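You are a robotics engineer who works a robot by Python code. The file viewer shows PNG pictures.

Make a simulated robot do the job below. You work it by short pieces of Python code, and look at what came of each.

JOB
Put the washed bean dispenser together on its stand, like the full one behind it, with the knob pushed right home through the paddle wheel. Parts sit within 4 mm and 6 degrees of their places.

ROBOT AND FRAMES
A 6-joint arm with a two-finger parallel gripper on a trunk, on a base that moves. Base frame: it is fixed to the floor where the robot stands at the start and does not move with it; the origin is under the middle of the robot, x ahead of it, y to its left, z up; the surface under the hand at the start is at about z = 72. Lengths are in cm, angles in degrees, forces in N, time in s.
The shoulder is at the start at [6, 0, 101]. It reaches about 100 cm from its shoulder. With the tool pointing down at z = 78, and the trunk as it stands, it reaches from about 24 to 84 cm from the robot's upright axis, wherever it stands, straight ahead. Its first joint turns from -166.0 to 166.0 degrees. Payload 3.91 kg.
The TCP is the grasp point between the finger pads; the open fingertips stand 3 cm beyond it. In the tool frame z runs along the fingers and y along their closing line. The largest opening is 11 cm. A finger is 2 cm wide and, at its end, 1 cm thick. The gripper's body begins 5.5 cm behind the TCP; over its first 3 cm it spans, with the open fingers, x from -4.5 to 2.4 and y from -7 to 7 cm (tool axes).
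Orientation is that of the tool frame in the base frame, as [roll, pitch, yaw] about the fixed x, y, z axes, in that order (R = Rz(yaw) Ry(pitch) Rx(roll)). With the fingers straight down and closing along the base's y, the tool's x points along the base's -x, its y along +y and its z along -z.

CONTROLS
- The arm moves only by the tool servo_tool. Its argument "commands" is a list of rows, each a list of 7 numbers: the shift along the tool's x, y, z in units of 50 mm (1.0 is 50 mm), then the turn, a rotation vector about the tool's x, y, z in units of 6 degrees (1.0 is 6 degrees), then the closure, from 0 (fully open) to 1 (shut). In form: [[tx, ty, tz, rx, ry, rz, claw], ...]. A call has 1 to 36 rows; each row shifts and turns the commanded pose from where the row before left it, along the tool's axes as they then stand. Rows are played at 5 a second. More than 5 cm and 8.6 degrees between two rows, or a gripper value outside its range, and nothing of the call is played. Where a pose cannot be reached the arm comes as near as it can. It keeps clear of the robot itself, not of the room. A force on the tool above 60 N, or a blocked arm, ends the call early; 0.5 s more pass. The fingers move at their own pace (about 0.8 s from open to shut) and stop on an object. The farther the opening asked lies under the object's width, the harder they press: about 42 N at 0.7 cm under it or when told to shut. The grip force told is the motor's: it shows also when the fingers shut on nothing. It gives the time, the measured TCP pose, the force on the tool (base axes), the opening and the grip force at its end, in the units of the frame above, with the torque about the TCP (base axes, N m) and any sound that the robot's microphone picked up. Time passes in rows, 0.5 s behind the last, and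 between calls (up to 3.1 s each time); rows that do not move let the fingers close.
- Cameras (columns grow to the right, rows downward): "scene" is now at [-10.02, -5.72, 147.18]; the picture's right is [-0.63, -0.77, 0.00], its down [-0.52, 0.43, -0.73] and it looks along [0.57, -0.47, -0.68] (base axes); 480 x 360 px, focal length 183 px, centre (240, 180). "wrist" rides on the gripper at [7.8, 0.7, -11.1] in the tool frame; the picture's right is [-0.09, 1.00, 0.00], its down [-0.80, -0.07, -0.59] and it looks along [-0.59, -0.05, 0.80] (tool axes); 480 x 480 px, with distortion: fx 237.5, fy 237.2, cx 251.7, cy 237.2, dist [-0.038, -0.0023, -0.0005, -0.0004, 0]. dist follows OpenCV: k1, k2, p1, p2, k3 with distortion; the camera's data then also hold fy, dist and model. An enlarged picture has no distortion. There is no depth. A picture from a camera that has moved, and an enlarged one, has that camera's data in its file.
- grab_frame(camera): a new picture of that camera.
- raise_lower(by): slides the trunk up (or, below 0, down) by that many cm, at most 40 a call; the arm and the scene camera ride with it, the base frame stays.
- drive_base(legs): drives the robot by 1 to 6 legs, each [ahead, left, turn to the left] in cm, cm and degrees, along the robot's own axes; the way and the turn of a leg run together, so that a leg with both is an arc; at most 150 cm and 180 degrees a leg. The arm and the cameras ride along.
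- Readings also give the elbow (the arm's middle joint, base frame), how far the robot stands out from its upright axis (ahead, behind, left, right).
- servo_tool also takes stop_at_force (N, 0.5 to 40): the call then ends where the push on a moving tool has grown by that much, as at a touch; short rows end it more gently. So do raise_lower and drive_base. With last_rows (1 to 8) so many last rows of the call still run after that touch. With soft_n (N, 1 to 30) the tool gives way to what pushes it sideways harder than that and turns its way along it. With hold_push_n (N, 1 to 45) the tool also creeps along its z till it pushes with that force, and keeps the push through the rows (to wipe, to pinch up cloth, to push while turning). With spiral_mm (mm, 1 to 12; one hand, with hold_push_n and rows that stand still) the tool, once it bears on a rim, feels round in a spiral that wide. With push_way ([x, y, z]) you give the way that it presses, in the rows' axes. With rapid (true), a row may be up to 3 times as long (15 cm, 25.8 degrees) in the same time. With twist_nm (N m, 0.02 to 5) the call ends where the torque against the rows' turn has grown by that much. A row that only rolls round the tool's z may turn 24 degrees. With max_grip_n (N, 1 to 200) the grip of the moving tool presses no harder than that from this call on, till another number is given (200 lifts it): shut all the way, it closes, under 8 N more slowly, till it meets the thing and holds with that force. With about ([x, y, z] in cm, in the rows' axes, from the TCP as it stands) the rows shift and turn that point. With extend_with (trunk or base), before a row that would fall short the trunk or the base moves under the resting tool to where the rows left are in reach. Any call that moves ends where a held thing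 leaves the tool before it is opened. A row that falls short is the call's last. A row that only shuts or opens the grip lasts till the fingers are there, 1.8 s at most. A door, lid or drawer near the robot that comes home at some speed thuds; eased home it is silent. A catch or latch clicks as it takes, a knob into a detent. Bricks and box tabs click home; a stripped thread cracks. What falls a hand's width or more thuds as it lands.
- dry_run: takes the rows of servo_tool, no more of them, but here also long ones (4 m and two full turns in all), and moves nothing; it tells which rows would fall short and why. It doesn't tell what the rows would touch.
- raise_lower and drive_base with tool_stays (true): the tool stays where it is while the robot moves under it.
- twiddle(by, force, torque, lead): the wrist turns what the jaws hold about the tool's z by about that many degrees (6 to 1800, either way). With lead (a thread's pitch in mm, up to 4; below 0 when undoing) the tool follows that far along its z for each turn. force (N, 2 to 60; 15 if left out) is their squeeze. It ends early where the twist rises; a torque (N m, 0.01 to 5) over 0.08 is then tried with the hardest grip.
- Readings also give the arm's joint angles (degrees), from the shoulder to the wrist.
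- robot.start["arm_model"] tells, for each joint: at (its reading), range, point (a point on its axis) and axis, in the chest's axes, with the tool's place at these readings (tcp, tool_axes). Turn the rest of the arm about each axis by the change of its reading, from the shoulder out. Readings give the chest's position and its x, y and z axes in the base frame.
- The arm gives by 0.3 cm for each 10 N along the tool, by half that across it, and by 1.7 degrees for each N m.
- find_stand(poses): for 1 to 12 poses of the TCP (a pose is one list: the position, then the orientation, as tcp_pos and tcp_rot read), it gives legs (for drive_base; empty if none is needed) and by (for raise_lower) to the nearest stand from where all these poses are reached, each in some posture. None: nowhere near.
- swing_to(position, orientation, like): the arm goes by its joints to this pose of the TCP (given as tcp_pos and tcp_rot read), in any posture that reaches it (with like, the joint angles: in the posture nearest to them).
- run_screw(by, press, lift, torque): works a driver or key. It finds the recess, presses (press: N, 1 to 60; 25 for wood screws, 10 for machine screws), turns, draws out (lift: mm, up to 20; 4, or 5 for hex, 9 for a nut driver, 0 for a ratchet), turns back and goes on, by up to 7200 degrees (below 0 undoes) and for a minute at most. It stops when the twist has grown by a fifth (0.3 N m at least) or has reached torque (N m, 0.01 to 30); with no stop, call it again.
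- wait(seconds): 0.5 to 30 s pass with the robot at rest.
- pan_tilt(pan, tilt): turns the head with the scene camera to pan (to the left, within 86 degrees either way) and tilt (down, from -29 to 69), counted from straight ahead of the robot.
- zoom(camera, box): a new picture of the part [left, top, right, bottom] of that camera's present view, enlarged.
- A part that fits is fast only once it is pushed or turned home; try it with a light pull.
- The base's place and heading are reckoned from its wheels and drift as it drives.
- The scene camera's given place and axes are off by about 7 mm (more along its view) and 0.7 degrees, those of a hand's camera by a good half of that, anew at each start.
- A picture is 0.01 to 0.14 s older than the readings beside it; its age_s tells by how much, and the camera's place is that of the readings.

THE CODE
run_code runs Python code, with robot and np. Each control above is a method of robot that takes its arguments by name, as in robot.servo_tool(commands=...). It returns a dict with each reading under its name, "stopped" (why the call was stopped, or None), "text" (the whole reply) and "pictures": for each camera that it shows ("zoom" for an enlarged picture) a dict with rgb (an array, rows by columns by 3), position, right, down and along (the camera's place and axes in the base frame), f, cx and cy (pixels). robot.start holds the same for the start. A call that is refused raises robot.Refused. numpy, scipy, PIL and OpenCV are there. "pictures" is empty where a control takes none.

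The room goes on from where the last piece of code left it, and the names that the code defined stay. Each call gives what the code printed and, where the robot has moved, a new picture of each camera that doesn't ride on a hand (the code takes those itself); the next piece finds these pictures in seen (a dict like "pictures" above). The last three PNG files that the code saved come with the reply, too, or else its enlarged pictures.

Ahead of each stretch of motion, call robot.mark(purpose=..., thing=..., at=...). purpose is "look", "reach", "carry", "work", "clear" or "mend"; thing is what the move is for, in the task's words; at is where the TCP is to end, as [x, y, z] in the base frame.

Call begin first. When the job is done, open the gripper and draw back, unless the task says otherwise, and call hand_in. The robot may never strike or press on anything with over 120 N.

Request:
begin()

```text
The code runs in /workdir/runs/start0.
clock: 0.0
tcp_pos: [42.38, -20.66, 105.67]
tcp_rot: [-180.0, 0.0, -179.8]
wrist_force: [0.1, -0.5, 0.5]
moment: [0.0, 0.02, 0.03]
width: 11.0
finger_force: 0.1
joint angles: [20.3, 18.7, 0.0, 91.5, 0.0, 69.8, -20.4]
elbow: [14.53, -3.32, 142.95]
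trunk travel left (down, up): [-42.5, 11.5]
robot x, y, heading: [0.0, -0.28, 0.0]
stands out: [49.6, 28.0, 28.0, 28.0]
chest position: [-0.02, -0.11, 101.03]
chest axes: [[1.0, 0.0, -0.0006], [0.0, 1.0, 0.0005], [0.0006, -0.0005, 1.0]]
head pan, tilt: [-39.3, 42.7]
at 0 s; pictures: scene
```

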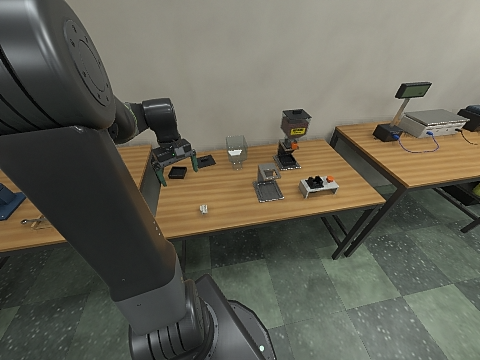

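```python
from PIL import Image
import json
print(robot.start.keys())
print({k:v for k,v in robot.start.items() if k not in('pictures',)})
def save(p,name):
    Image.fromarray(p['rgb']).save(name)
def info(p):
    print({k:(np.round(v,4).tolist() if k not in ('model',) else v) for k,v in p.items() if k!='rgb'}, p['rgb'].shape)
z=robot.zoom(camera='scene',box=[150,90,360,240]);p=z['pictures']['zoom'];info(p);save(p,'z0.png')
z=robot.zoom(camera='scene',box=[260,100,330,180]);p=z['pictures']['zoom'];info(p);save(p,'z1.png')
w=robot.grab_frame(camera='wrist');p=w['pictures']['wrist'];info(p);save(p,'w0.png')
```

```text
dict_keys(['stopped', 'text', 'clock', 'tcp_pos', 'tcp_rot', 'wrist_force', 'moment', 'width', 'finger_force', 'joint angles', 'elbow', 'trunk travel left (down, up)', 'robot x, y, heading', 'stands out', 'chest position', 'chest axes', 'head pan, tilt', 'pictures', 'arm_model'])
{'stopped': None, 'text': 'clock: 0.0\ntcp_pos: [42.38, -20.66, 105.67]\ntcp_rot: [-180.0, 0.0, -179.8]\nwrist_force: [0.1, -0.5, 0.5]\nmoment: [0.0, 0.02, 0.03]\nwidth: 11.0\nfinger_force: 0.1\njoint angles: [20.3, 18.7, 0.0, 91.5, 0.0, 69.8, -20.4]\nelbow: [14.53, -3.32, 142.95]\ntrunk travel left (down, up): [-42.5, 11.5]\nrobot x, y, heading: [0.0, -0.28, 0.0]\nstands out: [49.6, 28.0, 28.0, 28.0]\nchest position: [-0.02, -0.11, 101.03]\nchest axes: [[1.0, 0.0, -0.0006], [0.0, 1.0, 0.0005], [0.0006, -0.0005, 1.0]]\nhead pan, tilt: [-39.3, 42.7]', 'clock': 0.0, 'tcp_pos': [42.38, -20.66, 105.67], 'tcp_rot': [-180.0, 0.0, -179.8], 'wrist_force': [0.1, -0.5, 0.5], 'moment': [0.0, 0.02, 0.03], 'width': 11.0, 'finger_force': 0.1, 'joint angles': [20.3, 18.7, 0.0, 91.5, 0.0, 69.8, -20.4], 'elbow': [14.53, -3.32, 142.95], 'trunk travel left (down, up)': [-42.5, 11.5], 'robot x, y, heading':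 [0.0, -0.28, 0.0], 'stands out': [49.6, 28.0, 28.0, 28.0], 'chest position': [-0.02, -0.11, 101.03], 'chest axes': [[1.0, 0.0, -0.0006], [0.0, 1.0, 0.0005], [0.0006, -0.0005, 1.0]], 'head pan, tilt': [-39.3, 42.7], 'arm_model': {'at': [20.34, 18.68, 0.0, 91.51, 0.02, 69.77, -20.41], 'range': [[-164.0, 164.0], [-84.0, 118.0], [0.0, 0.0], [2.0, 152.0], [-164.0, 164.0], [-115.0, 115.0], [-172.0, 172.0]], 'point': [[5.95, 0.04, -17.98], [5.94, 0.05, 0.02], [9.81, -1.38, 12.24], [14.39, -3.07, 42.36], [22.91, -6.23, 33.7], [42.2, -20.33, 25.26], [42.21, -20.33, 18.26]], 'axis': [[0.0006, -0.0005, -1.0], [0.3476, 0.9376, -0.0003], [0.0, 0.0, 0.0], [0.3476, 0.9376, -0.0003], [0.8802, -0.3265, -0.3445], [0.3477, 0.9376, 0.0], [0.0013, -0.0005, -1.0]], 'slides': [False, False, False, False, False, False, False], 'tcp': [42.22, -20.34, 4.76], 'tool_axes': [[-1.0, -0.001, -0.0013], [-0.001, 1.0, -0.0005], [0.0013, -0.0005, -1.0]]}}
{'position': [-10.02, -5.72, 147.18], 'right': [-0.6336, -0.7737, 0.0], 'down': [-0.5247, 0.4297, -0.7349], 'along': [0.5686, -0.4656, -0.6782], 'f': 417.3, 'cx': 205.7, 'cy': 214.3, 'age_s': 0.033} (360, 480, 3)
{'position': [-10.02, -5.72, 147.18], 'right': [-0.6336, -0.7737, 0.0], 'down': [-0.5247, 0.4297, -0.7349], 'along': [0.5686, -0.4656, -0.6782], 'f': 821.6, 'cx': -7.5, 'cy': 360.0, 'age_s': 0.033} (360, 480, 3)
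{'position': [34.53, -19.73, 116.85], 'right': [0.0876, 0.9961, 0.0001], 'down': [0.8018, -0.0705, 0.5933], 'along': [0.5911, -0.0519, -0.8049], 'f': 237.5, 'cx': 251.7, 'cy': 237.2, 'fy': 237.2, 'dist': [-0.038, -0.0023, -0.0005, -0.0004, 0.0], 'model': 'radial', 'age_s': 0.042} (480, 480, 3)
at 0 s; pictures: z0.png, z1.png, w0.png
```

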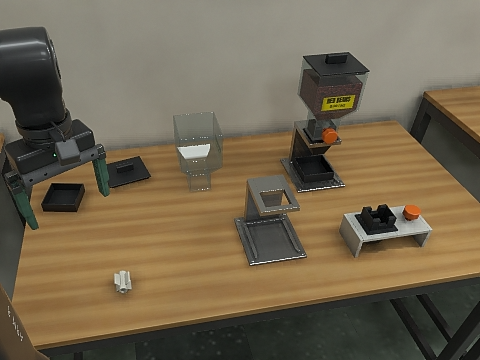

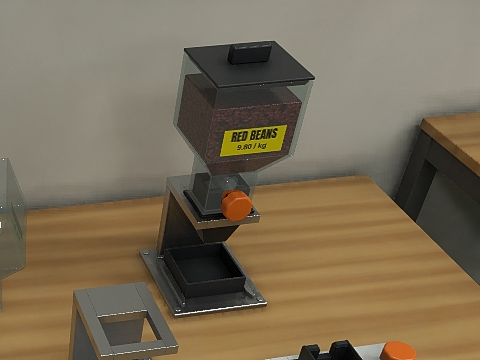

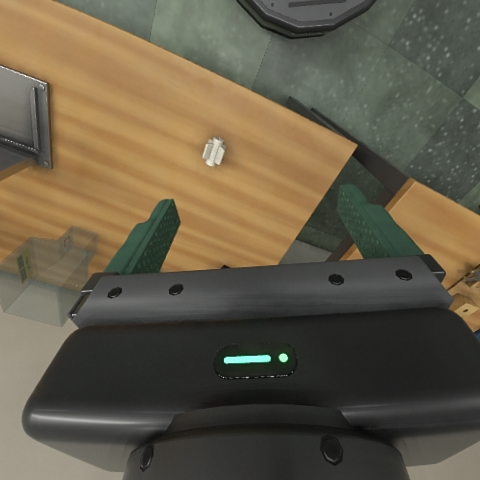

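```python
S={}
def zs(name,box,cam='scene',up=2):
    z=robot.zoom(camera=cam,box=box);p=z['pictures']['zoom'];S[name]=p
    im=Image.fromarray(p['rgb']); im=im.resize((im.width*up,im.height*up),Image.BICUBIC); im.save(name+'.png'); info(p); return p
zs('rack',[288,162,348,207]);zs('stand',[240,160,300,205]);zs('full',[264,132,324,177])
```

```text
{'position': [-10.02, -5.72, 147.18], 'right': [-0.6336, -0.7737, 0.0], 'down': [-0.5247, 0.4297, -0.7349], 'along': [0.5686, -0.4656, -0.6782], 'f': 1460.6, 'cx': -384.0, 'cy': 144.0, 'age_s': 0.033} (360, 480, 3)
{'position': [-10.02, -5.72, 147.18], 'right': [-0.6336, -0.7737, 0.0], 'down': [-0.5247, 0.4297, -0.7349], 'along': [0.5686, -0.4656, -0.6782], 'f': 1460.6, 'cx': 0.0, 'cy': 160.0, 'age_s': 0.033} (360, 480, 3)
{'position': [-10.02, -5.72, 147.18], 'right': [-0.6336, -0.7737, 0.0], 'down': [-0.5247, 0.4297, -0.7349], 'along': [0.5686, -0.4656, -0.6782], 'f': 1460.6, 'cx': -192.0, 'cy': 384.0, 'age_s': 0.033} (360, 480, 3)
at 0 s; pictures: rack.png, stand.png, full.png
```

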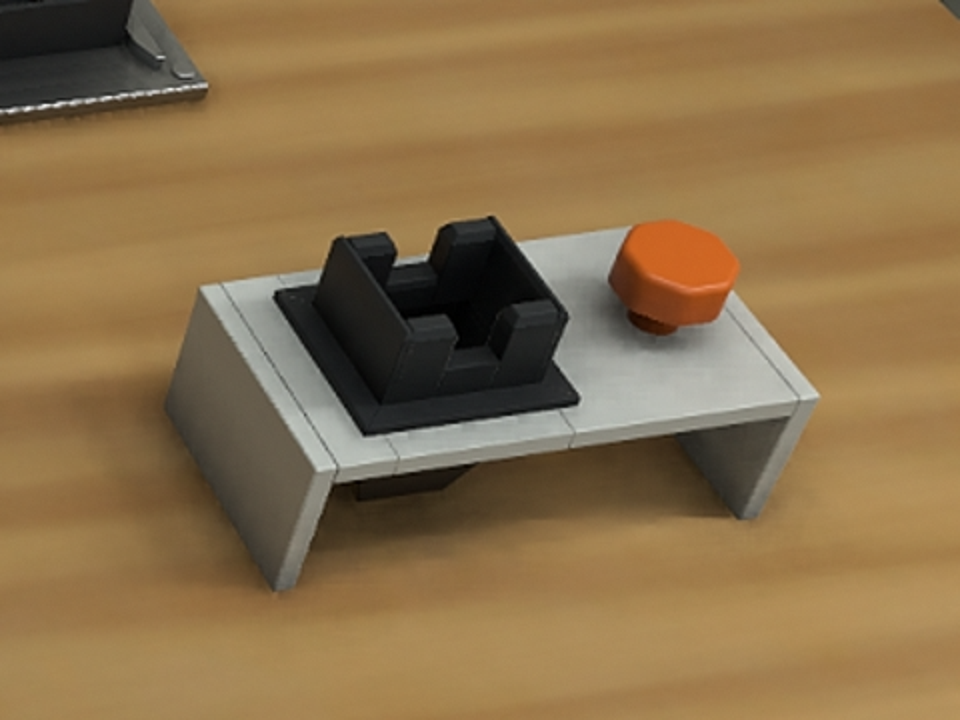

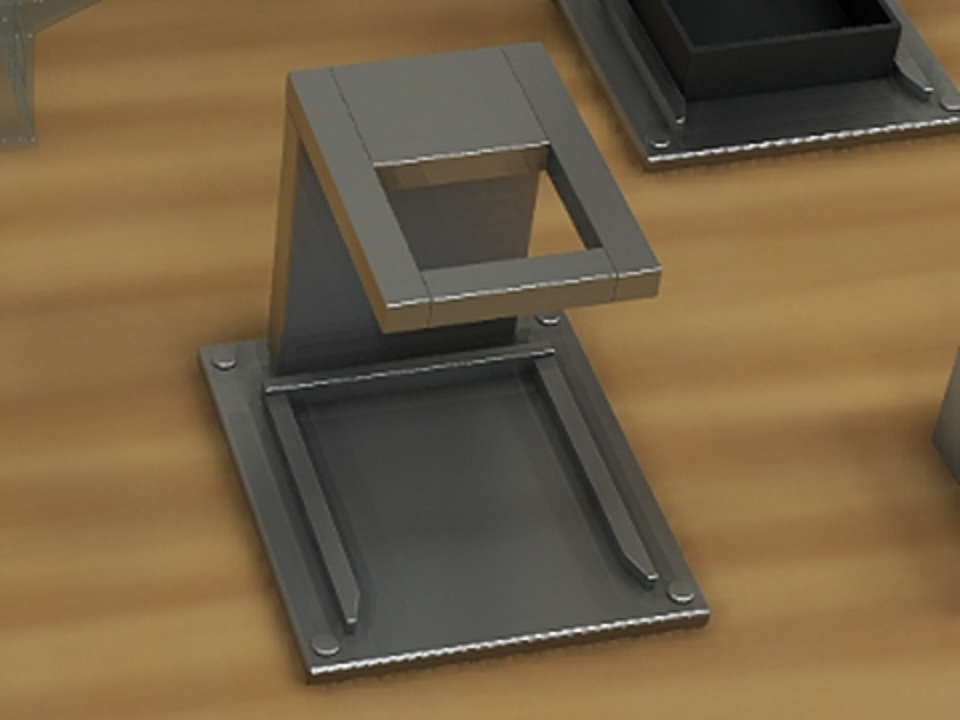

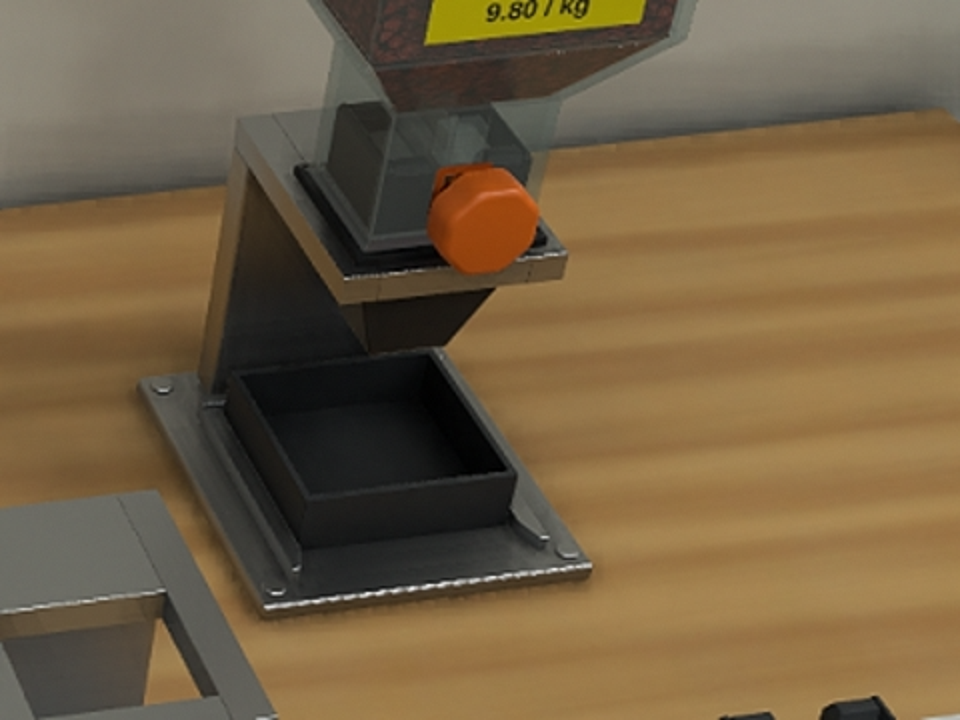

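```python
zs('hopper',[207,130,267,175]);zs('lidtray',[162,145,222,190]);zs('wheel',[174,186,234,231])
```

```text
{'position': [-10.02, -5.72, 147.18], 'right': [-0.6336, -0.7737, 0.0], 'down': [-0.5247, 0.4297, -0.7349], 'along': [0.5686, -0.4656, -0.6782], 'f': 1460.6, 'cx': 264.0, 'cy': 400.0, 'age_s': 0.033} (360, 480, 3)
{'position': [-10.02, -5.72, 147.18], 'right': [-0.6336, -0.7737, 0.0], 'down': [-0.5247, 0.4297, -0.7349], 'along': [0.5686, -0.4656, -0.6782], 'f': 1460.6, 'cx': 624.0, 'cy': 280.0, 'age_s': 0.033} (360, 480, 3)
{'position': [-10.02, -5.72, 147.18], 'right': [-0.6336, -0.7737, 0.0], 'down': [-0.5247, 0.4297, -0.7349], 'along': [0.5686, -0.4656, -0.6782], 'f': 1460.6, 'cx': 528.0, 'cy': -48.0, 'age_s': 0.033} (360, 480, 3)
at 0 s; pictures: hopper.png, lidtray.png, wheel.png
```

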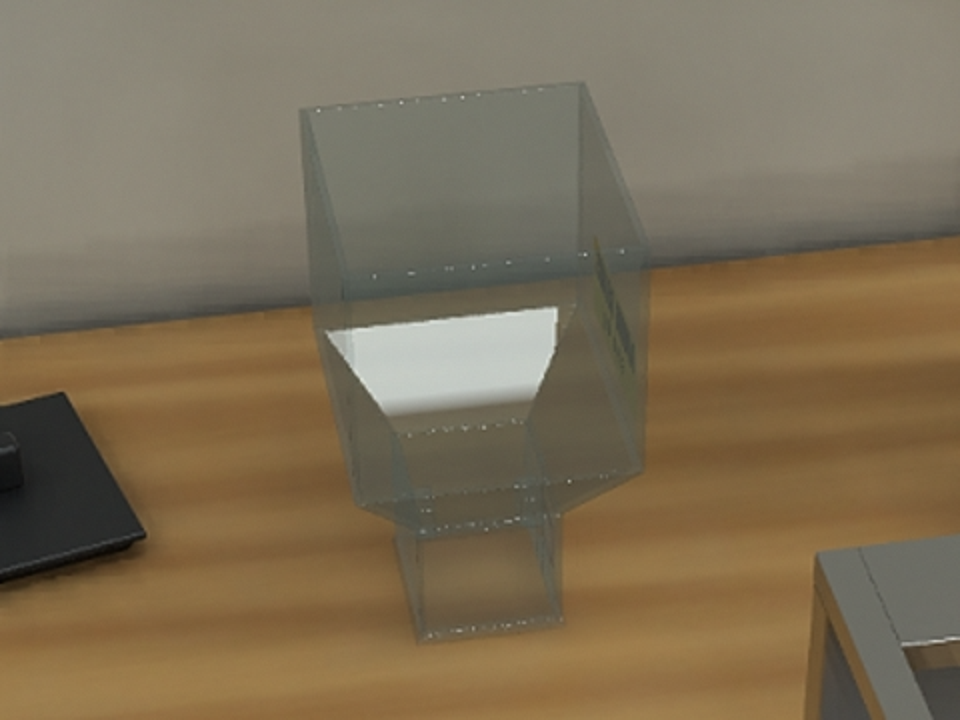

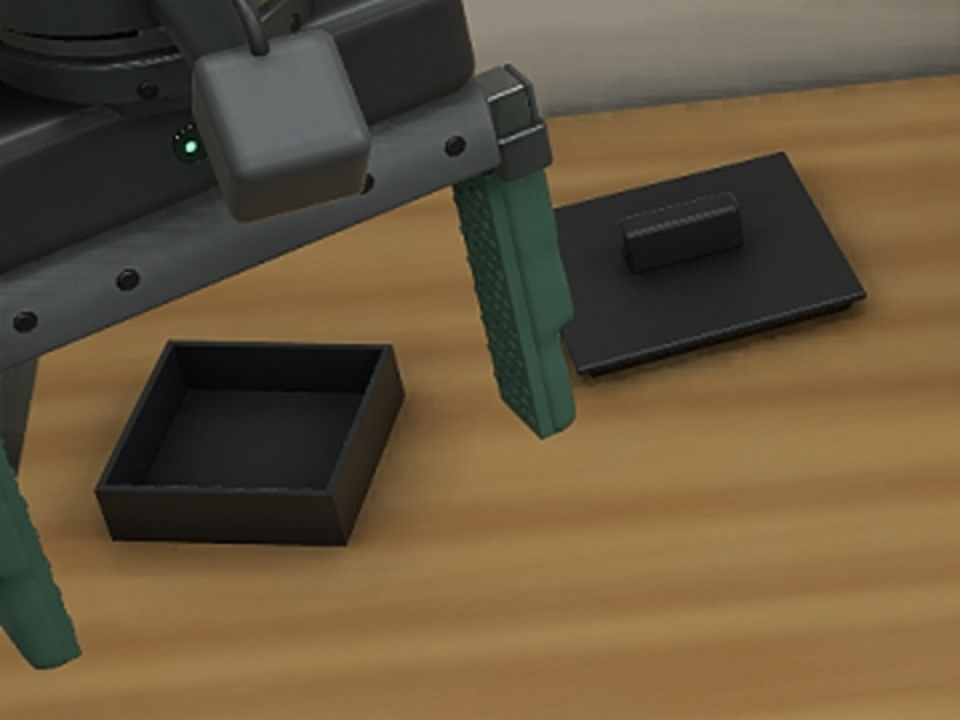

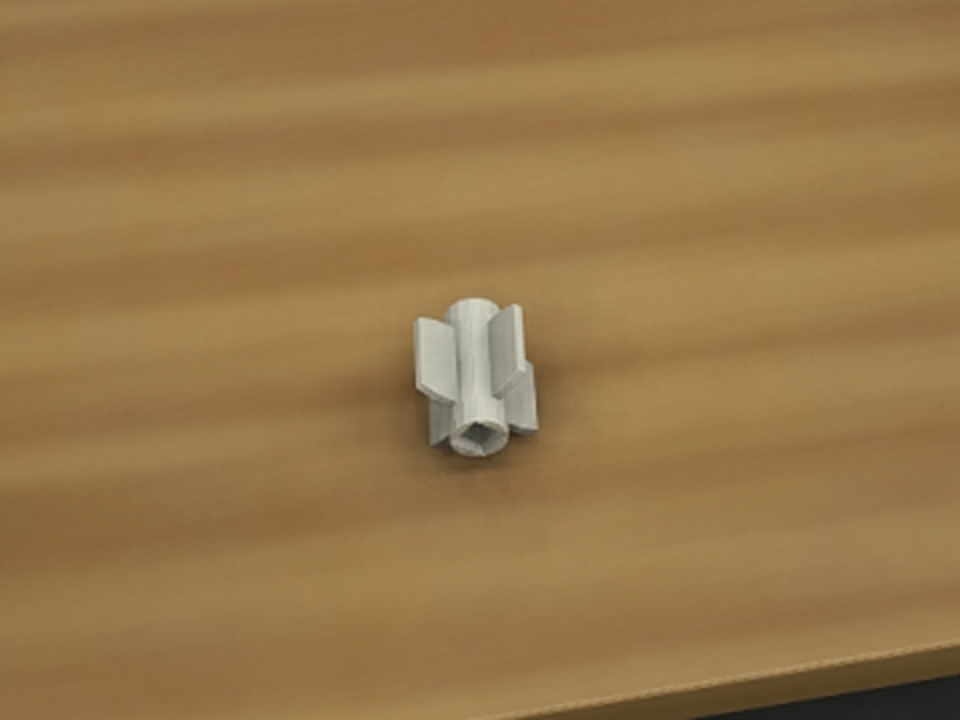

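```python
def ray(p,u,v,up=2):
    # u,v in upscaled picture
    u=(u+0.5)/up-0.5+0.5; v=(v+0.5)/up-0.5+0.5
    d=np.array(p['along'])+np.array(p['right'])*(u-p['cx'])/p['f']+np.array(p['down'])*(v-p['cy'])/p.get('fy',p['f'])
    return np.array(p['position'],float),d/np.linalg.norm(d)
def onz(p,u,v,z,up=2):
    o,d=ray(p,u,v,up); return o+d*(z-o[2])/d[2]
def proj(p,X,up=2):
    X=np.atleast_2d(X)-np.array(p['position']); zz=X@np.array(p['along'])
    return np.c_[(X@np.array(p['right']))/zz*p['f']+p['cx'],(X@np.array(p['down']))/zz*p.get('fy',p['f'])+p['cy']]*up-0.5
def tri(*rays):
    A=np.zeros((3,3));b=np.zeros(3)
    for o,d in rays:
        M=np.eye(3)-np.outer(d,d);A+=M;b+=M@o
    X=np.linalg.solve(A,b); return X,[round(float(np.linalg.norm(np.cross(X-o,d))),2) for o,d in rays]
np.set_printoptions(precision=2,suppress=True)
zs('w_wheel',[174,112,254,192],'wrist');zs('w_stand',[0,55,130,185],'wrist');zs('w_hop',[0,210,120,330],'wrist')
for n,pts in dict(stand=[(310,683),(708,622),(198,358)],full=[(266,616),(592,575),(138,388)],rack=[(277,590),(752,518),(166,408)],hopper=[(418,643),(565,626)],lidtray=[(112,540),(347,545),(405,396),(585,378),(860,303)],wheel=[(433,446),(537,431)]).items():
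    print(n,[onz(S[n],*q,72).round(1).tolist() for q in pts])
```

```text
{'position': [34.53, -19.73, 116.85], 'right': [0.0876, 0.9961, 0.0001], 'down': [0.8018, -0.0705, 0.5933], 'along': [0.5911, -0.0519, -0.8049], 'f': 1392.1, 'cx': 464.0, 'cy': 745.4, 'age_s': 0.042} (480, 480, 3)
{'position': [34.53, -19.73, 116.85], 'right': [0.0876, 0.9961, 0.0001], 'down': [0.8018, -0.0705, 0.5933], 'along': [0.5911, -0.0519, -0.8049], 'f': 750.2, 'cx': 868.8, 'cy': 638.1, 'age_s': 0.042} (480, 480, 3)
{'position': [34.53, -19.73, 116.85], 'right': [0.0876, 0.9961, 0.0001], 'down': [0.8018, -0.0705, 0.5933], 'along': [0.5911, -0.0519, -0.8049], 'f': 850.3, 'cx': 957.1, 'cy': 113.9, 'age_s': 0.042} (480, 480, 3)
stand [[32.6, -54.0, 72.0], [25.9, -66.4, 72.0], [46.7, -61.7, 72.0]]
full [[43.4, -83.3, 72.0], [36.7, -95.6, 72.0], [57.5, -90.8, 72.0]]
rack [[18.6, -75.3, 72.0], [10.1, -90.9, 72.0], [26.5, -79.5, 72.0]]
hopper [[63.0, -59.8, 72.0], [60.1, -65.1, 72.0]]
lidtray [[81.4, -24.4, 72.0], [75.4, -31.3, 72.0], [82.1, -37.2, 72.0], [78.5, -43.4, 72.0], [75.6, -54.8, 72.0]]
wheel [[45.9, -26.1, 72.0], [44.3, -29.0, 72.0]]
at 0 s; pictures: w_wheel.png, w_stand.png, w_hop.png
```

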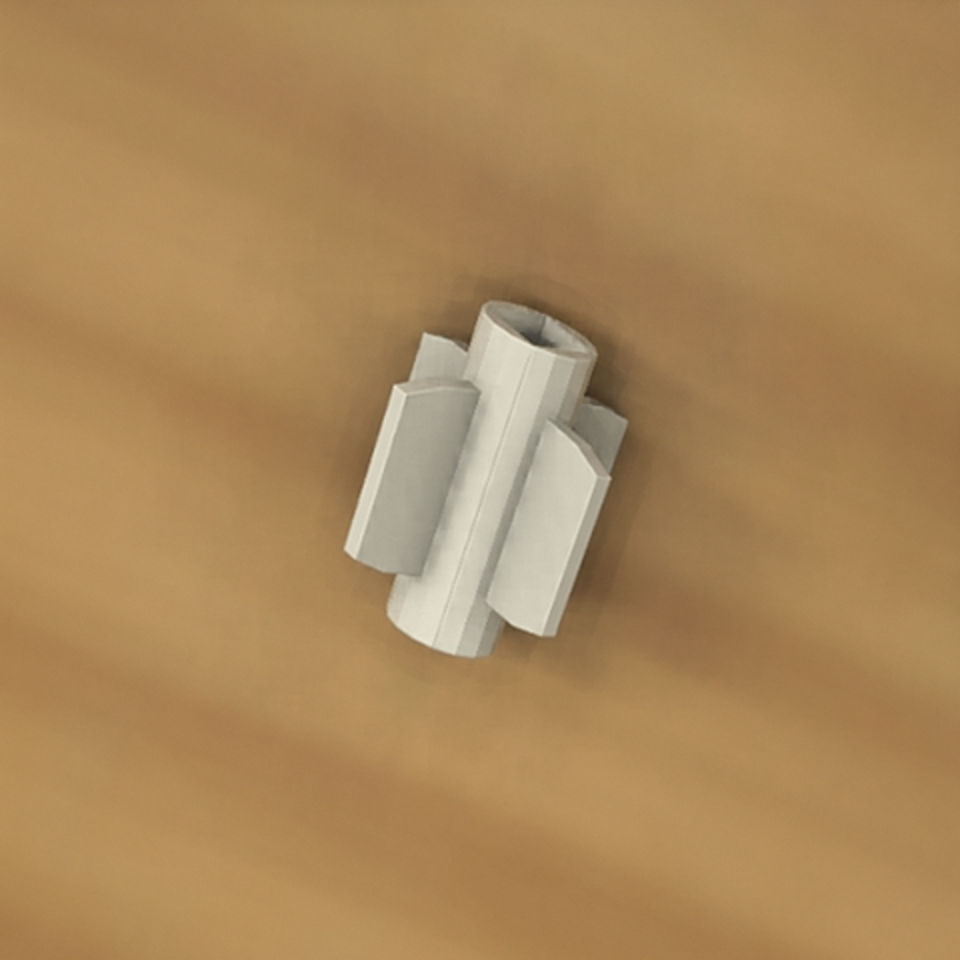

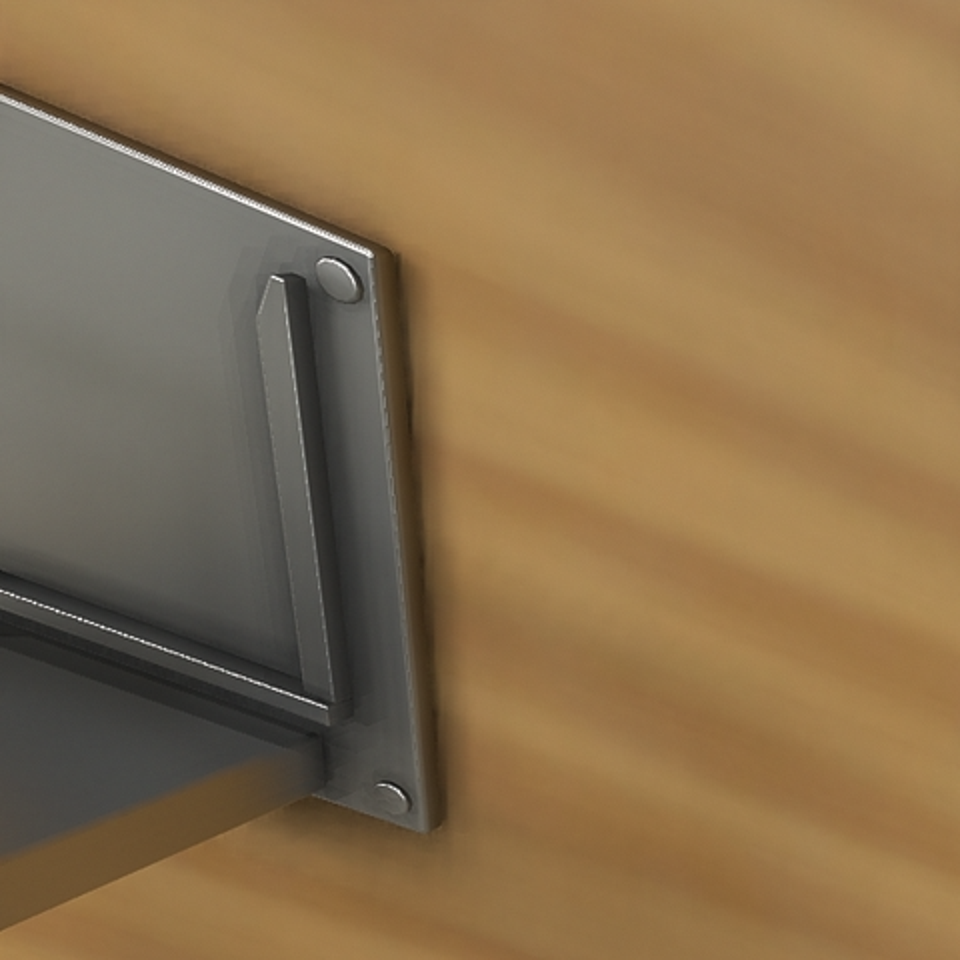

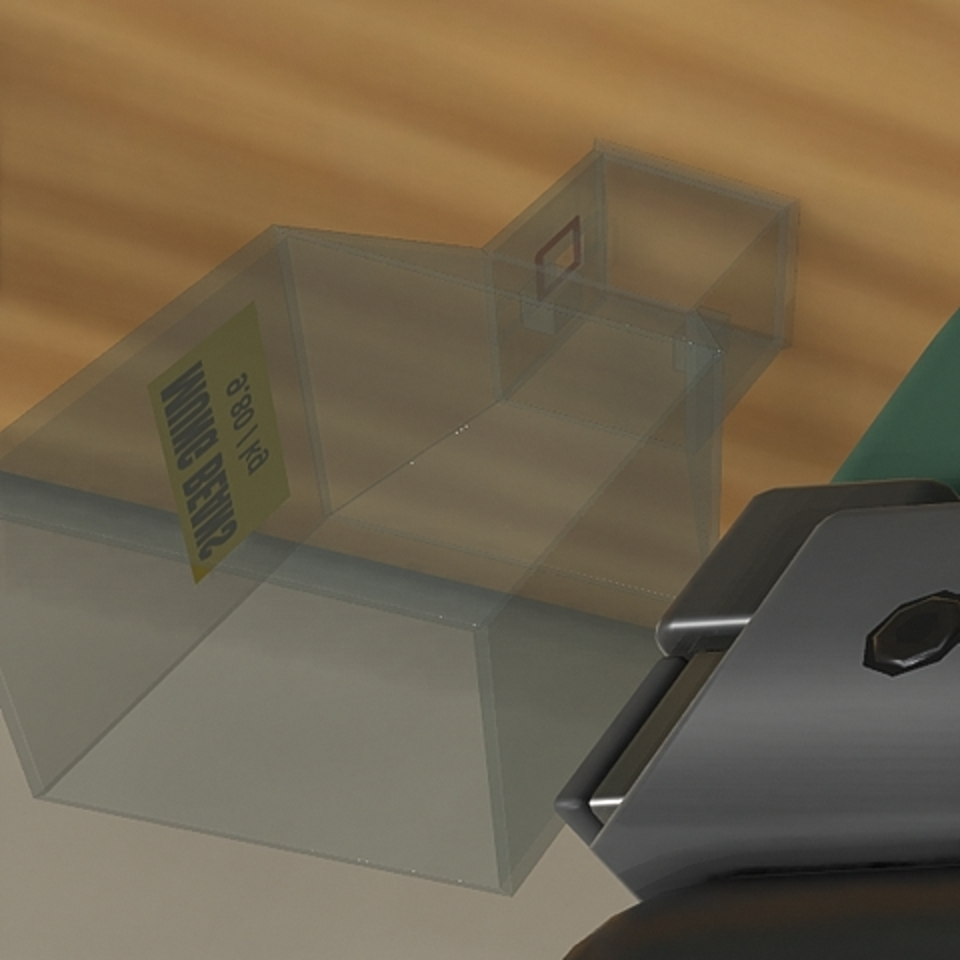

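```python
zs('table',[130,120,410,330]);zs('fulltop',[267,102,327,147]);zs('knobz',[318,170,342,188])
th=np.radians(-28.5); A=np.array([np.cos(th),np.sin(th),0]);B=np.array([-np.sin(th),np.cos(th),0]);Z=np.array([0,0,1.])
def T(X): X=np.array(X,float); return np.array([X@A,X@B,X[2]])
def W(t): return t[0]*A+t[1]*B+t[2]*Z
def onplane(p,u,v,n,c,up=2):
    o,d=ray(p,u,v,up); return o+d*(c-o@n)/(d@n)
p=S['stand']
print('base',[T(onz(p,*q,72)) for q in [(310,683),(708,622)]])
print('base top',[T(onz(p,*q,72.6)) for q in [(310,670),(708,611),(198,349)]])
for zt in (84,85,86):
    print(zt,[T(onz(p,*q,zt)) for q in [(387,307),(661,268),(542,42),(288,74),(373,165),(548,142),(612,249+0),(423,271)]])
```

```text
{'position': [-10.02, -5.72, 147.18], 'right': [-0.6336, -0.7737, 0.0], 'down': [-0.5247, 0.4297, -0.7349], 'along': [0.5686, -0.4656, -0.6782], 'f': 313.0, 'cx': 188.6, 'cy': 102.9, 'age_s': 0.033} (360, 480, 3)
{'position': [-10.02, -5.72, 147.18], 'right': [-0.6336, -0.7737, 0.0], 'down': [-0.5247, 0.4297, -0.7349], 'along': [0.5686, -0.4656, -0.6782], 'f': 1460.6, 'cx': -216.0, 'cy': 624.0, 'age_s': 0.033} (360, 480, 3)
{'position': [-10.02, -5.72, 147.18], 'right': [-0.6336, -0.7737, 0.0], 'down': [-0.5247, 0.4297, -0.7349], 'along': [0.5686, -0.4656, -0.6782], 'f': 2921.2, 'cx': -1200.0, 'cy': 196.0, 'age_s': 0.033} (360, 480, 3)
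base [array([ 54.39, -31.93,  72.  ]), array([ 54.46, -45.98,  72.  ])]
base top [array([ 54.45, -31.9 ,  72.6 ]), array([ 54.45, -45.87,  72.6 ]), array([ 70.33, -31.93,  72.6 ])]
84 [array([ 59.42, -34.96,  84.  ]), array([ 59.56, -44.24,  84.  ]), array([ 71.84, -44.32,  84.  ]), array([ 71.75, -34.98,  84.  ]), array([ 66.37, -36.51,  84.  ]), array([ 66.43, -42.72,  84.  ]), array([ 60.75, -42.99,  84.  ]), array([ 60.87, -36.6 ,  84.  ])]
85 [array([ 58.38, -34.56,  85.  ]), array([ 58.52, -43.69,  85.  ]), array([ 70.61, -43.78,  85.  ]), array([ 70.52, -34.58,  85.  ]), array([ 65.22, -36.09,  85.  ]), array([ 65.29, -42.2 ,  85.  ]), array([ 59.69, -42.47,  85.  ]), array([ 59.81, -36.17,  85.  ])]
86 [array([ 57.35, -34.16,  86.  ]), array([ 57.48, -43.15,  86.  ]), array([ 69.37, -43.23,  86.  ]), array([ 69.28, -34.18,  86.  ]), array([ 64.08, -35.66,  86.  ]), array([ 64.14, -41.68,  86.  ]), array([ 58.64, -41.94,  86.  ]), array([ 58.75, -35.75,  86.  ])]
at 0 s; pictures: table.png, fulltop.png, knobz.png
```

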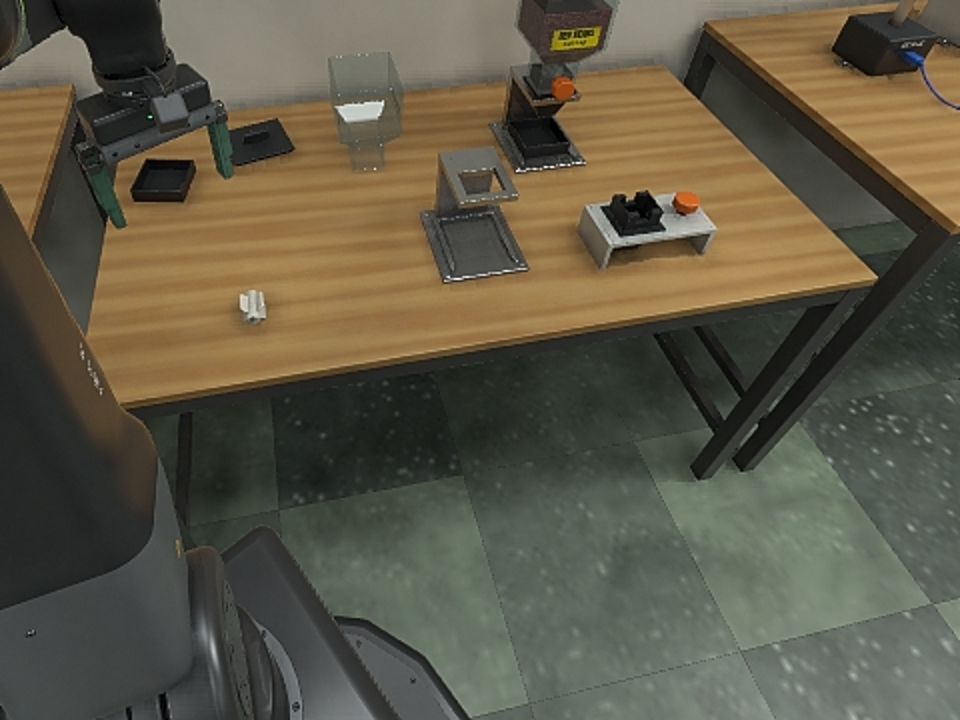

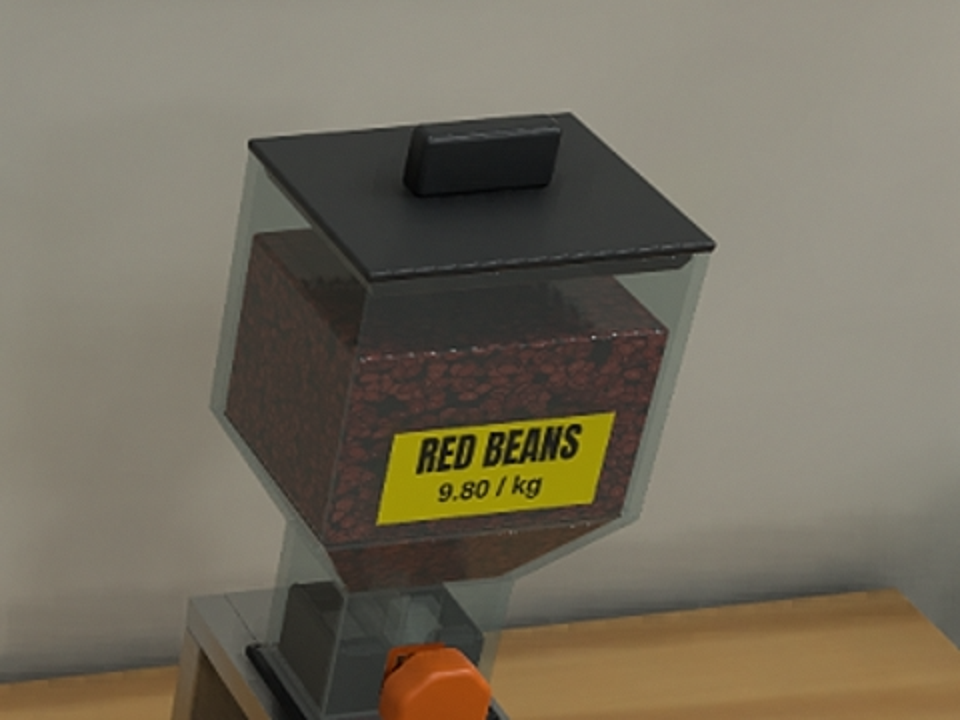

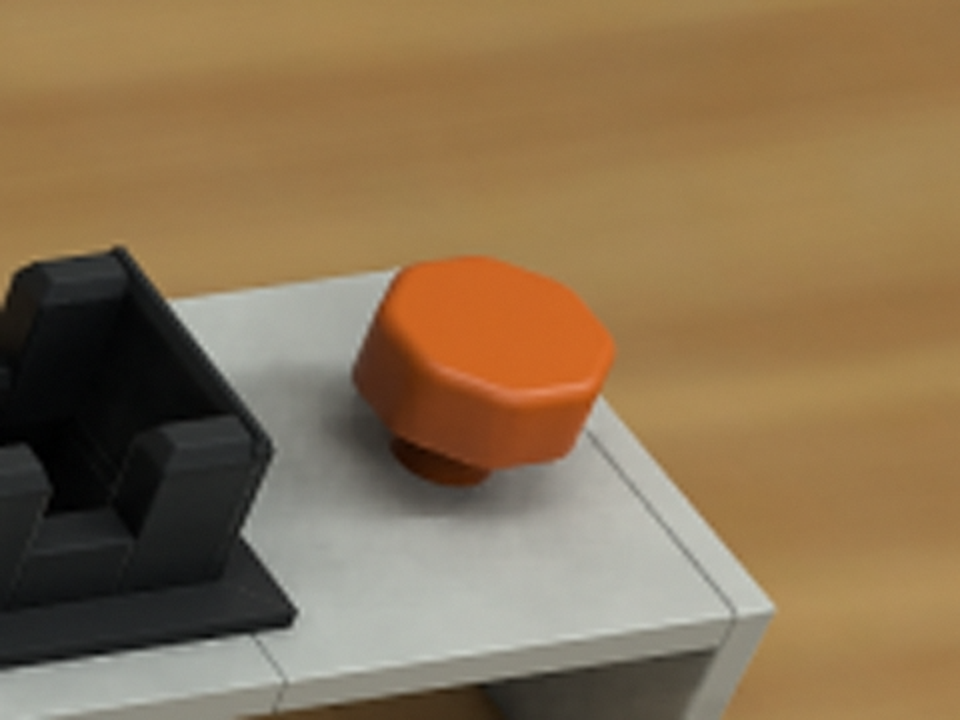

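```python
p=S['table']
print('table',[T(onz(p,*q,72)) for q in [(875,279),(670,66),(125,402),(90,330),(112,235),(945,228),(705,22)]])
p=S['rack']
print('rack feet',[T(onz(p,*q,72)) for q in [(275,590),(293,588),(752,518),(166,408)]])
for z in (77,77.5,78,78.5): print(z,[T(onz(p,*q,z)) for q in [(317,472),(819,397),(200,287)]])
def vert(p,u,v,base,up=2):
    # height of a pixel on the vertical through base
    o,d=ray(p,u,v,up); t=((np.array(base[:2])-o[:2])@d[:2])/(d[:2]@d[:2]); return o+t*d
print(T(vert(p,317,472,onz(p,275,590,72))),T(vert(p,819,397,onz(p,752,518,72))))
print('wheel')
p=S['w_wheel'];q=S['wheel']
for a,b in [((540,331),(479,437)),((393,386),(526,367)),((609,478),(418,385)),((345,550),(520,305)),((555,636),(417,320)),((424,333),(537,430)),((628,420),(432,446))]:
    X,e=tri(ray(p,*a),ray(q,*b));print(X,T(X),e)
print('stand corners')
p=S['w_stand'];q=S['stand']
for a,b in [((372,252),(310,670)),((338,277),(327,645)),((392,797),(224,358)),((427,830),(198,349)),((329,710),(265,387))]:
    X,e=tri(ray(p,*a),ray(q,*b));print(X,T(X),e)
print('hopper')
p=S['w_hop'];q=S['hopper']
for a,b in [((595,141),(565,626)),((800,202),(418,643)),((275,226),(642,470)),((722,350),(355,503)),((480,628),(342,279)),((512,895),(300,108)),((35,797),(584,82))]:
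    X,e=tri(ray(p,*a),ray(q,*b));print(X,T(X),e)
```

```text
table [array([ 42.5 , -98.76,  72.  ]), array([ 108.18, -101.31,   72.  ]), array([42.55, 14.76, 72.  ]), array([55.47, 20.95, 72.  ]), array([75.06, 20.08, 72.  ]), array([  50.17, -119.13,   72.  ]), array([ 126.83, -121.89,   72.  ])]
rack feet [array([ 52.31, -57.21,  72.  ]), array([ 52.28, -57.85,  72.  ]), array([ 52.3 , -75.07,  72.  ]), array([ 61.23, -57.22,  72.  ])]
77 [array([ 53.01, -57.73,  77.  ]), array([ 53.08, -76.12,  77.  ]), array([ 62.21, -57.78,  77.  ])]
77.5 [array([ 52.59, -57.39,  77.5 ]), array([ 52.66, -75.65,  77.5 ]), array([ 61.72, -57.44,  77.5 ])]
78 [array([ 52.17, -57.05,  78.  ]), array([ 52.24, -75.18,  78.  ]), array([ 61.24, -57.1 ,  78.  ])]
78.5 [array([ 51.75, -56.71,  78.5 ]), array([ 51.82, -74.71,  78.5 ]), array([ 60.75, -56.76,  78.5 ])]
[ 52.33 -57.18  77.8 ] [ 52.21 -75.15  78.03]
wheel
[ 44.67 -26.8   72.94] [52.05 -2.23 72.94] [0.35, 0.35]
[ 44.89 -28.85  74.52] [53.22 -3.94 74.52] [0.37, 0.37]
[ 46.43 -25.89  74.56] [53.16 -0.6  74.56] [0.36, 0.36]
[ 47.22 -30.07  74.41] [55.85 -3.9  74.41] [0.36, 0.36]
[ 48.71 -27.13  74.57] [55.75 -0.6  74.57] [0.41, 0.41]
[ 44.95 -28.86  71.26] [53.28 -3.92 71.26] [0.35, 0.35]
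[ 46.45 -25.88  71.43] [53.17 -0.58 71.43] [0.36, 0.36]
stand corners
[ 33.23 -54.46  71.26] [ 55.19 -32.01  71.26] [0.36, 0.36]
[ 33.66 -55.68  71.25] [ 56.14 -32.87  71.25] [0.37, 0.37]
[ 46.55 -62.83  70.94] [ 70.88 -33.    70.94] [0.38, 0.38]
[ 47.68 -62.54  70.75] [ 71.75 -32.21  70.75] [0.38, 0.38]
[ 43.7  -62.18  71.93] [ 68.07 -33.8   71.93] [0.39, 0.39]
hopper
[ 62.17 -66.76  69.41] [ 86.49 -29.01  69.41] [0.31, 0.31]
[ 65.4  -61.43  69.15] [ 86.78 -22.78  69.15] [0.38, 0.38]
[ 58.52 -67.57  79.13] [ 83.67 -31.46  79.13] [0.32, 0.32]
[ 64.09 -57.73  78.94] [ 83.87 -20.16  78.94] [0.35, 0.35]
[ 64.24 -57.87  89.1 ] [ 84.06 -20.2   89.1 ] [0.18, 0.18]
[ 76.25 -64.71  88.4 ] [ 97.89 -20.49  88.4 ] [0.14, 0.14]
[ 69.91 -74.15  88.93] [ 96.82 -31.8   88.93] [0.16, 0.16]
at 0 s; pictures: none, as the robot has not moved
```

```python
from scipy.spatial.transform import Rotation as Rot, Slerp
from scipy.optimize import least_squares
am=robot.start['arm_model']
JI=[0,1,3,4,5,6]
q0=np.array(am['at'])[JI]; rng=np.array(am['range'])[JI]
PT=np.array(am['point'])[JI];AX=np.array(am['axis'])[JI];AX/=np.linalg.norm(AX,axis=1)[:,None]
R0=Rot.from_matrix(np.array(am['tool_axes']).T).as_matrix();P0=np.array(am['tcp'])
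def fk(q,full=False):
    R=np.eye(3);t=np.zeros(3);pts=[]
    for i in range(6):
        pts.append(R@PT[i]+t)
        Ri=Rot.from_rotvec(AX[i]*np.radians(q[i]-q0[i])).as_matrix()
        t=R@(PT[i]-Ri@PT[i])+t;R=R@Ri
    if full: return R@P0+t,R@R0,pts
    return R@P0+t,R@R0
def ik(P,R,chest,qs):
    def f(q):
        p,r=fk(q);return np.r_[p+chest-P,Rot.from_matrix(r@R.T).as_rotvec()*30]
    s=least_squares(f,np.clip(qs,rng[:,0]+1,rng[:,1]-1),bounds=(rng[:,0],rng[:,1]));return s.x,np.linalg.norm(s.fun)
def Rtool(yaw,tilt=0,roll=0):
    # table frame: yaw 0 = fingers close along B, camera toward robot; tilt>0 turns fingertips toward +A(yawed); roll about tool z
    Rd=np.array([[-1,0,0],[0,1,0],[0,0,-1.]])
    return Rot.from_euler('z',np.degrees(th)+yaw,degrees=True).as_matrix()@Rot.from_euler('y',-tilt,degrees=True).as_matrix()@Rd@Rot.from_euler('z',roll,degrees=True).as_matrix()
print(Rtool(0,90)[:,2],A)
poses=dict(chute=([56.7,-62.5,81],Rtool(0)),chuteP=([62,-39,89],Rtool(0)),wheel90=([54,-2.3,75],Rtool(90)),wheelm90=([54,-2.3,75],Rtool(-90)),wheelP90=([62,-39,90],Rtool(90)),wheelPm90=([62,-39,90],Rtool(-90)),
 hopF=([90,-31,90],Rtool(0)),hopFP=([56,-39,110],Rtool(-90)),hopN=([83,-25,90],Rtool(90)),hopNP=([62,-32,110],Rtool(0)),knob=([56.7,-70.5,82],Rtool(0)),
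 k0=([47,-39,88.5],Rtool(0,90)),k1=([56,-39,88.5],Rtool(0,90)),k0r=([47,-39,88.5],Rtool(0,90,45)),k0l=([47,-39,88.5],Rtool(0,90,-45)),k0r9=([47,-39,88.5],Rtool(0,90,90)),k0l9=([47,-39,88.5],Rtool(0,90,-90)),
 lid=([93,-3,76],Rtool(90)),lidP=([62,-39,110],Rtool(90)),tray=([86,10,76],Rtool(-10,35)),trayP=([58,-39,76],Rtool(0,35)))
for ba,bb in [(12,-12),(12,-20),(8,-20)]:
    print('base',ba,bb,W([ba,bb,0]))
    for n,(t,R) in poses.items():
        q,e=ik(W(t),R,W([ba,bb,101]),q0);print('  ',n,q.round(0),round(e,2))
```

```text
[ 0.88 -0.48 -0.  ] [ 0.88 -0.48  0.  ]
base 12 -12 [  4.82 -16.27   0.  ]
   chute [ 76.  66.  54.  -0.  61. -48.] 0.0
   chuteP [ 55.  46.  80.  -0.  54. -27.] 0.0
   wheel90 [  8.  52. 110.   0.  17. -70.] 0.0
   wheelm90 [  8.  52. 110.   0.  17. 110.] 0.0
   wheelP90 [  55.   45.   80.   -0.   55. -117.] 0.0
   wheelPm90 [55. 45. 80. -0. 55. 63.] 0.0
   hopF [ 40.  74.  19.   0.  87. -12.] 0.0
   hopFP [58. 26. 75. -0. 80. 60.] 0.0
   hopN [ 37.  60.  48.   0.  71. -98.] 0.0
   hopNP [ 48.  27.  72.  -0.  80. -20.] 0.0
   knob [ 81.  74.  34.  -0.  73. -52.] 0.0
   k0 [ 97.  64. 126. -69. -94. -10.] 0.0
   k1 [ 80.  64. 119. -52. -92.  -2.] 0.0
   k0r [ 97.  64. 126. -69. -94.  35.] 0.0
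   k0l [ 97.  64. 126. -69. -94. -55.] 0.0
   k0r9 [104.  61. 107. 104.  87. -79.] 0.0
   k0l9 [  97.   64.  126.  -69.  -94. -100.] 0.0
   lid [ 19.  84.  21.   0.  75. -80.] 0.0
   lidP [  55.   32.   66.   -0.   82. -117.] 0.0
   tray [  6.  69.  74. -71.  19.  98.] 0.0
   trayP [ 69.  58. 110. -55. -27.  17.] 0.0
base 12 -20 [  1.  -23.3   0. ]
   chute [ 71.  59.  68.  -0.  52. -43.] 0.0
   chuteP [ 47.  42.  88.  -0.  50. -19.] 0.0
   wheel90 [ -3.  53. 107.   0.  20. -59.] 0.0
   wheelm90 [ -3.  53. 107.   0.  20. 121.] 0.0
   wheelP90 [  47.   41.   88.   -0.   52. -109.] 0.0
   wheelPm90 [47. 41. 88. -0. 52. 71.] 0.0
   hopF [34. 70. 27.  0. 82. -6.] 0.0
   hopFP [50. 20. 82. -0. 78. 69.] 0.0
   hopN [ 30.  58.  52.   0.  69. -91.] 0.0
   hopNP [ 39.  23.  78.   0.  79. -10.] 0.0
   knob [ 76.  65.  54.  -0.  62. -48.] 0.0
   k0 [  88.   69.  137.  -62. -102.  -22.] 0.0
   k1 [  69.   66.  128.  -41. -100.   -9.] 0.0
   k0r [  88.   69.  137.  -62. -102.   23.] 0.0
   k0l [  88.   69.  137.  -62. -102.  -67.] 0.0
   k0r9 [100.  65. 118. 108.  91. -93.] 0.0
   k0l9 [  88.   69.  137.  -62. -102. -112.] 0.0
   lid [ 13.  86.  15.   0.  78. -75.] 0.0
   lidP [  47.   27.   73.   -0.   80. -109.] 0.0
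   tray [ -2.  72.  65. -58.  26.  90.] 0.0
   trayP [ 57.  57. 117. -34. -29.   6.] 0.0
base 8 -20 [ -2.51 -21.39   0.  ]
   chute [ 69.  62.  62.  -0.  56. -40.] 0.0
   chuteP [ 46.  45.  81.  -0.  54. -17.] 0.0
   wheel90 [ -0.  54. 100.   0.  25. -61.] 0.0
   wheelm90 [ -0.  54. 100.   0.  25. 119.] 0.0
   wheelP90 [  46.   44.   81.   -0.   55. -107.] 0.0
   wheelPm90 [46. 44. 81. -0. 55. 73.] 0.0
   hopF [34. 80.  6.  0. 94. -5.] 0.0
   hopFP [48. 24. 76. -0. 79. 71.] 0.0
   hopN [ 30.  64.  41.   0.  75. -91.] 0.0
   hopNP [ 38.  28.  71.   0.  81. -10.] 0.0
   knob [ 74.  68.  47.  -0.  65. -45.] 0.0
   k0 [  78.   67.  133.  -51. -103.  -16.] 0.0
   k1 [ 63.  65. 123. -35. -96.  -4.] 0.0
   k0r [  78.   67.  133.  -51. -103.   29.] 0.0
   k0l [  78.   67.  133.  -51. -103.  -61.] 0.0
   k0r9 [ 93.  64. 116. 115.  90. -90.] 0.0
   k0l9 [  78.   67.  133.  -51. -103. -106.] 0.0
   lid [ 14.  92.   2.  -0.  84. -75.] 1.72
   lidP [  46.   31.   66.    0.   82. -107.] 0.0
   tray [ -1.  76.  55. -47.  29.  77.] 0.0
   trayP [ 54.  57. 111. -36. -25.  11.] 0.0
at 0 s; pictures: none, as the robot has not moved
```

```python
S0=dict(S)
robot.mark(purpose='reach',thing='chute of the dispenser',at=W([56.7,-62.5,81]).tolist())
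r=robot.drive_base(legs=[[5.2,-17.3,0]]);print(r['text'])
last=r
```

```text
clock: 1.8
tcp_pos: [47.54, -37.76, 105.53]
tcp_rot: [179.9, 0.0, -179.8]
wrist_force: [0.6, -0.1, -0.3]
moment: [-0.04, -0.01, 0.0]
width: 11.0
finger_force: 0.0
joint angles: [20.4, 18.7, 0.0, 91.6, 0.0, 69.7, -20.4]
elbow: [19.91, -20.51, 143.29]
trunk travel left (down, up): [-42.5, 11.5]
robot x, y, heading: [5.06, -17.31, -0.0]
stands out: [49.6, 28.0, 28.0, 28.0]
chest position: [5.19, -17.53, 100.79]
chest axes: [[1.0, 0.0011, -0.0006], [-0.0011, 1.0, 0.0007], [0.0006, -0.0007, 1.0]]
head pan, tilt: [-39.3, 42.7]
at 2 s; pictures: scene
```

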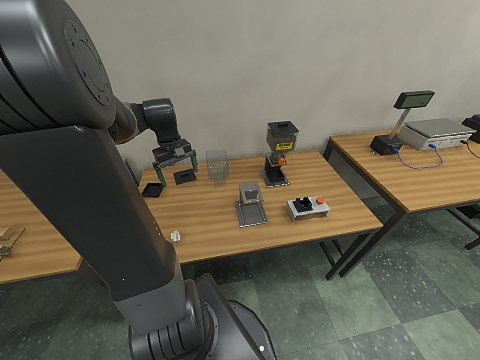

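```python
zs('rack1',[279,184,339,229]);zs('stand1',[220,182,284,230]);zs('full1',[248,145,308,190])
```

```text
{'position': [-4.89, -23.22, 147.18], 'right': [-0.6327, -0.7744, -0.0001], 'down': [-0.5252, 0.4292, -0.7348], 'along': [0.5691, -0.4648, -0.6783], 'f': 1460.6, 'cx': -312.0, 'cy': -32.0, 'age_s': 0.05} (360, 480, 3)
{'position': [-4.89, -23.22, 147.18], 'right': [-0.6327, -0.7744, -0.0001], 'down': [-0.5252, 0.4292, -0.7348], 'along': [0.5691, -0.4648, -0.6783], 'f': 1369.3, 'cx': 150.0, 'cy': -15.0, 'age_s': 0.05} (360, 480, 3)
{'position': [-4.89, -23.22, 147.18], 'right': [-0.6327, -0.7744, -0.0001], 'down': [-0.5252, 0.4292, -0.7348], 'along': [0.5691, -0.4648, -0.6783], 'f': 1460.6, 'cx': -64.0, 'cy': 280.0, 'age_s': 0.05} (360, 480, 3)
at 2 s; pictures: rack1.png, stand1.png, full1.png
```

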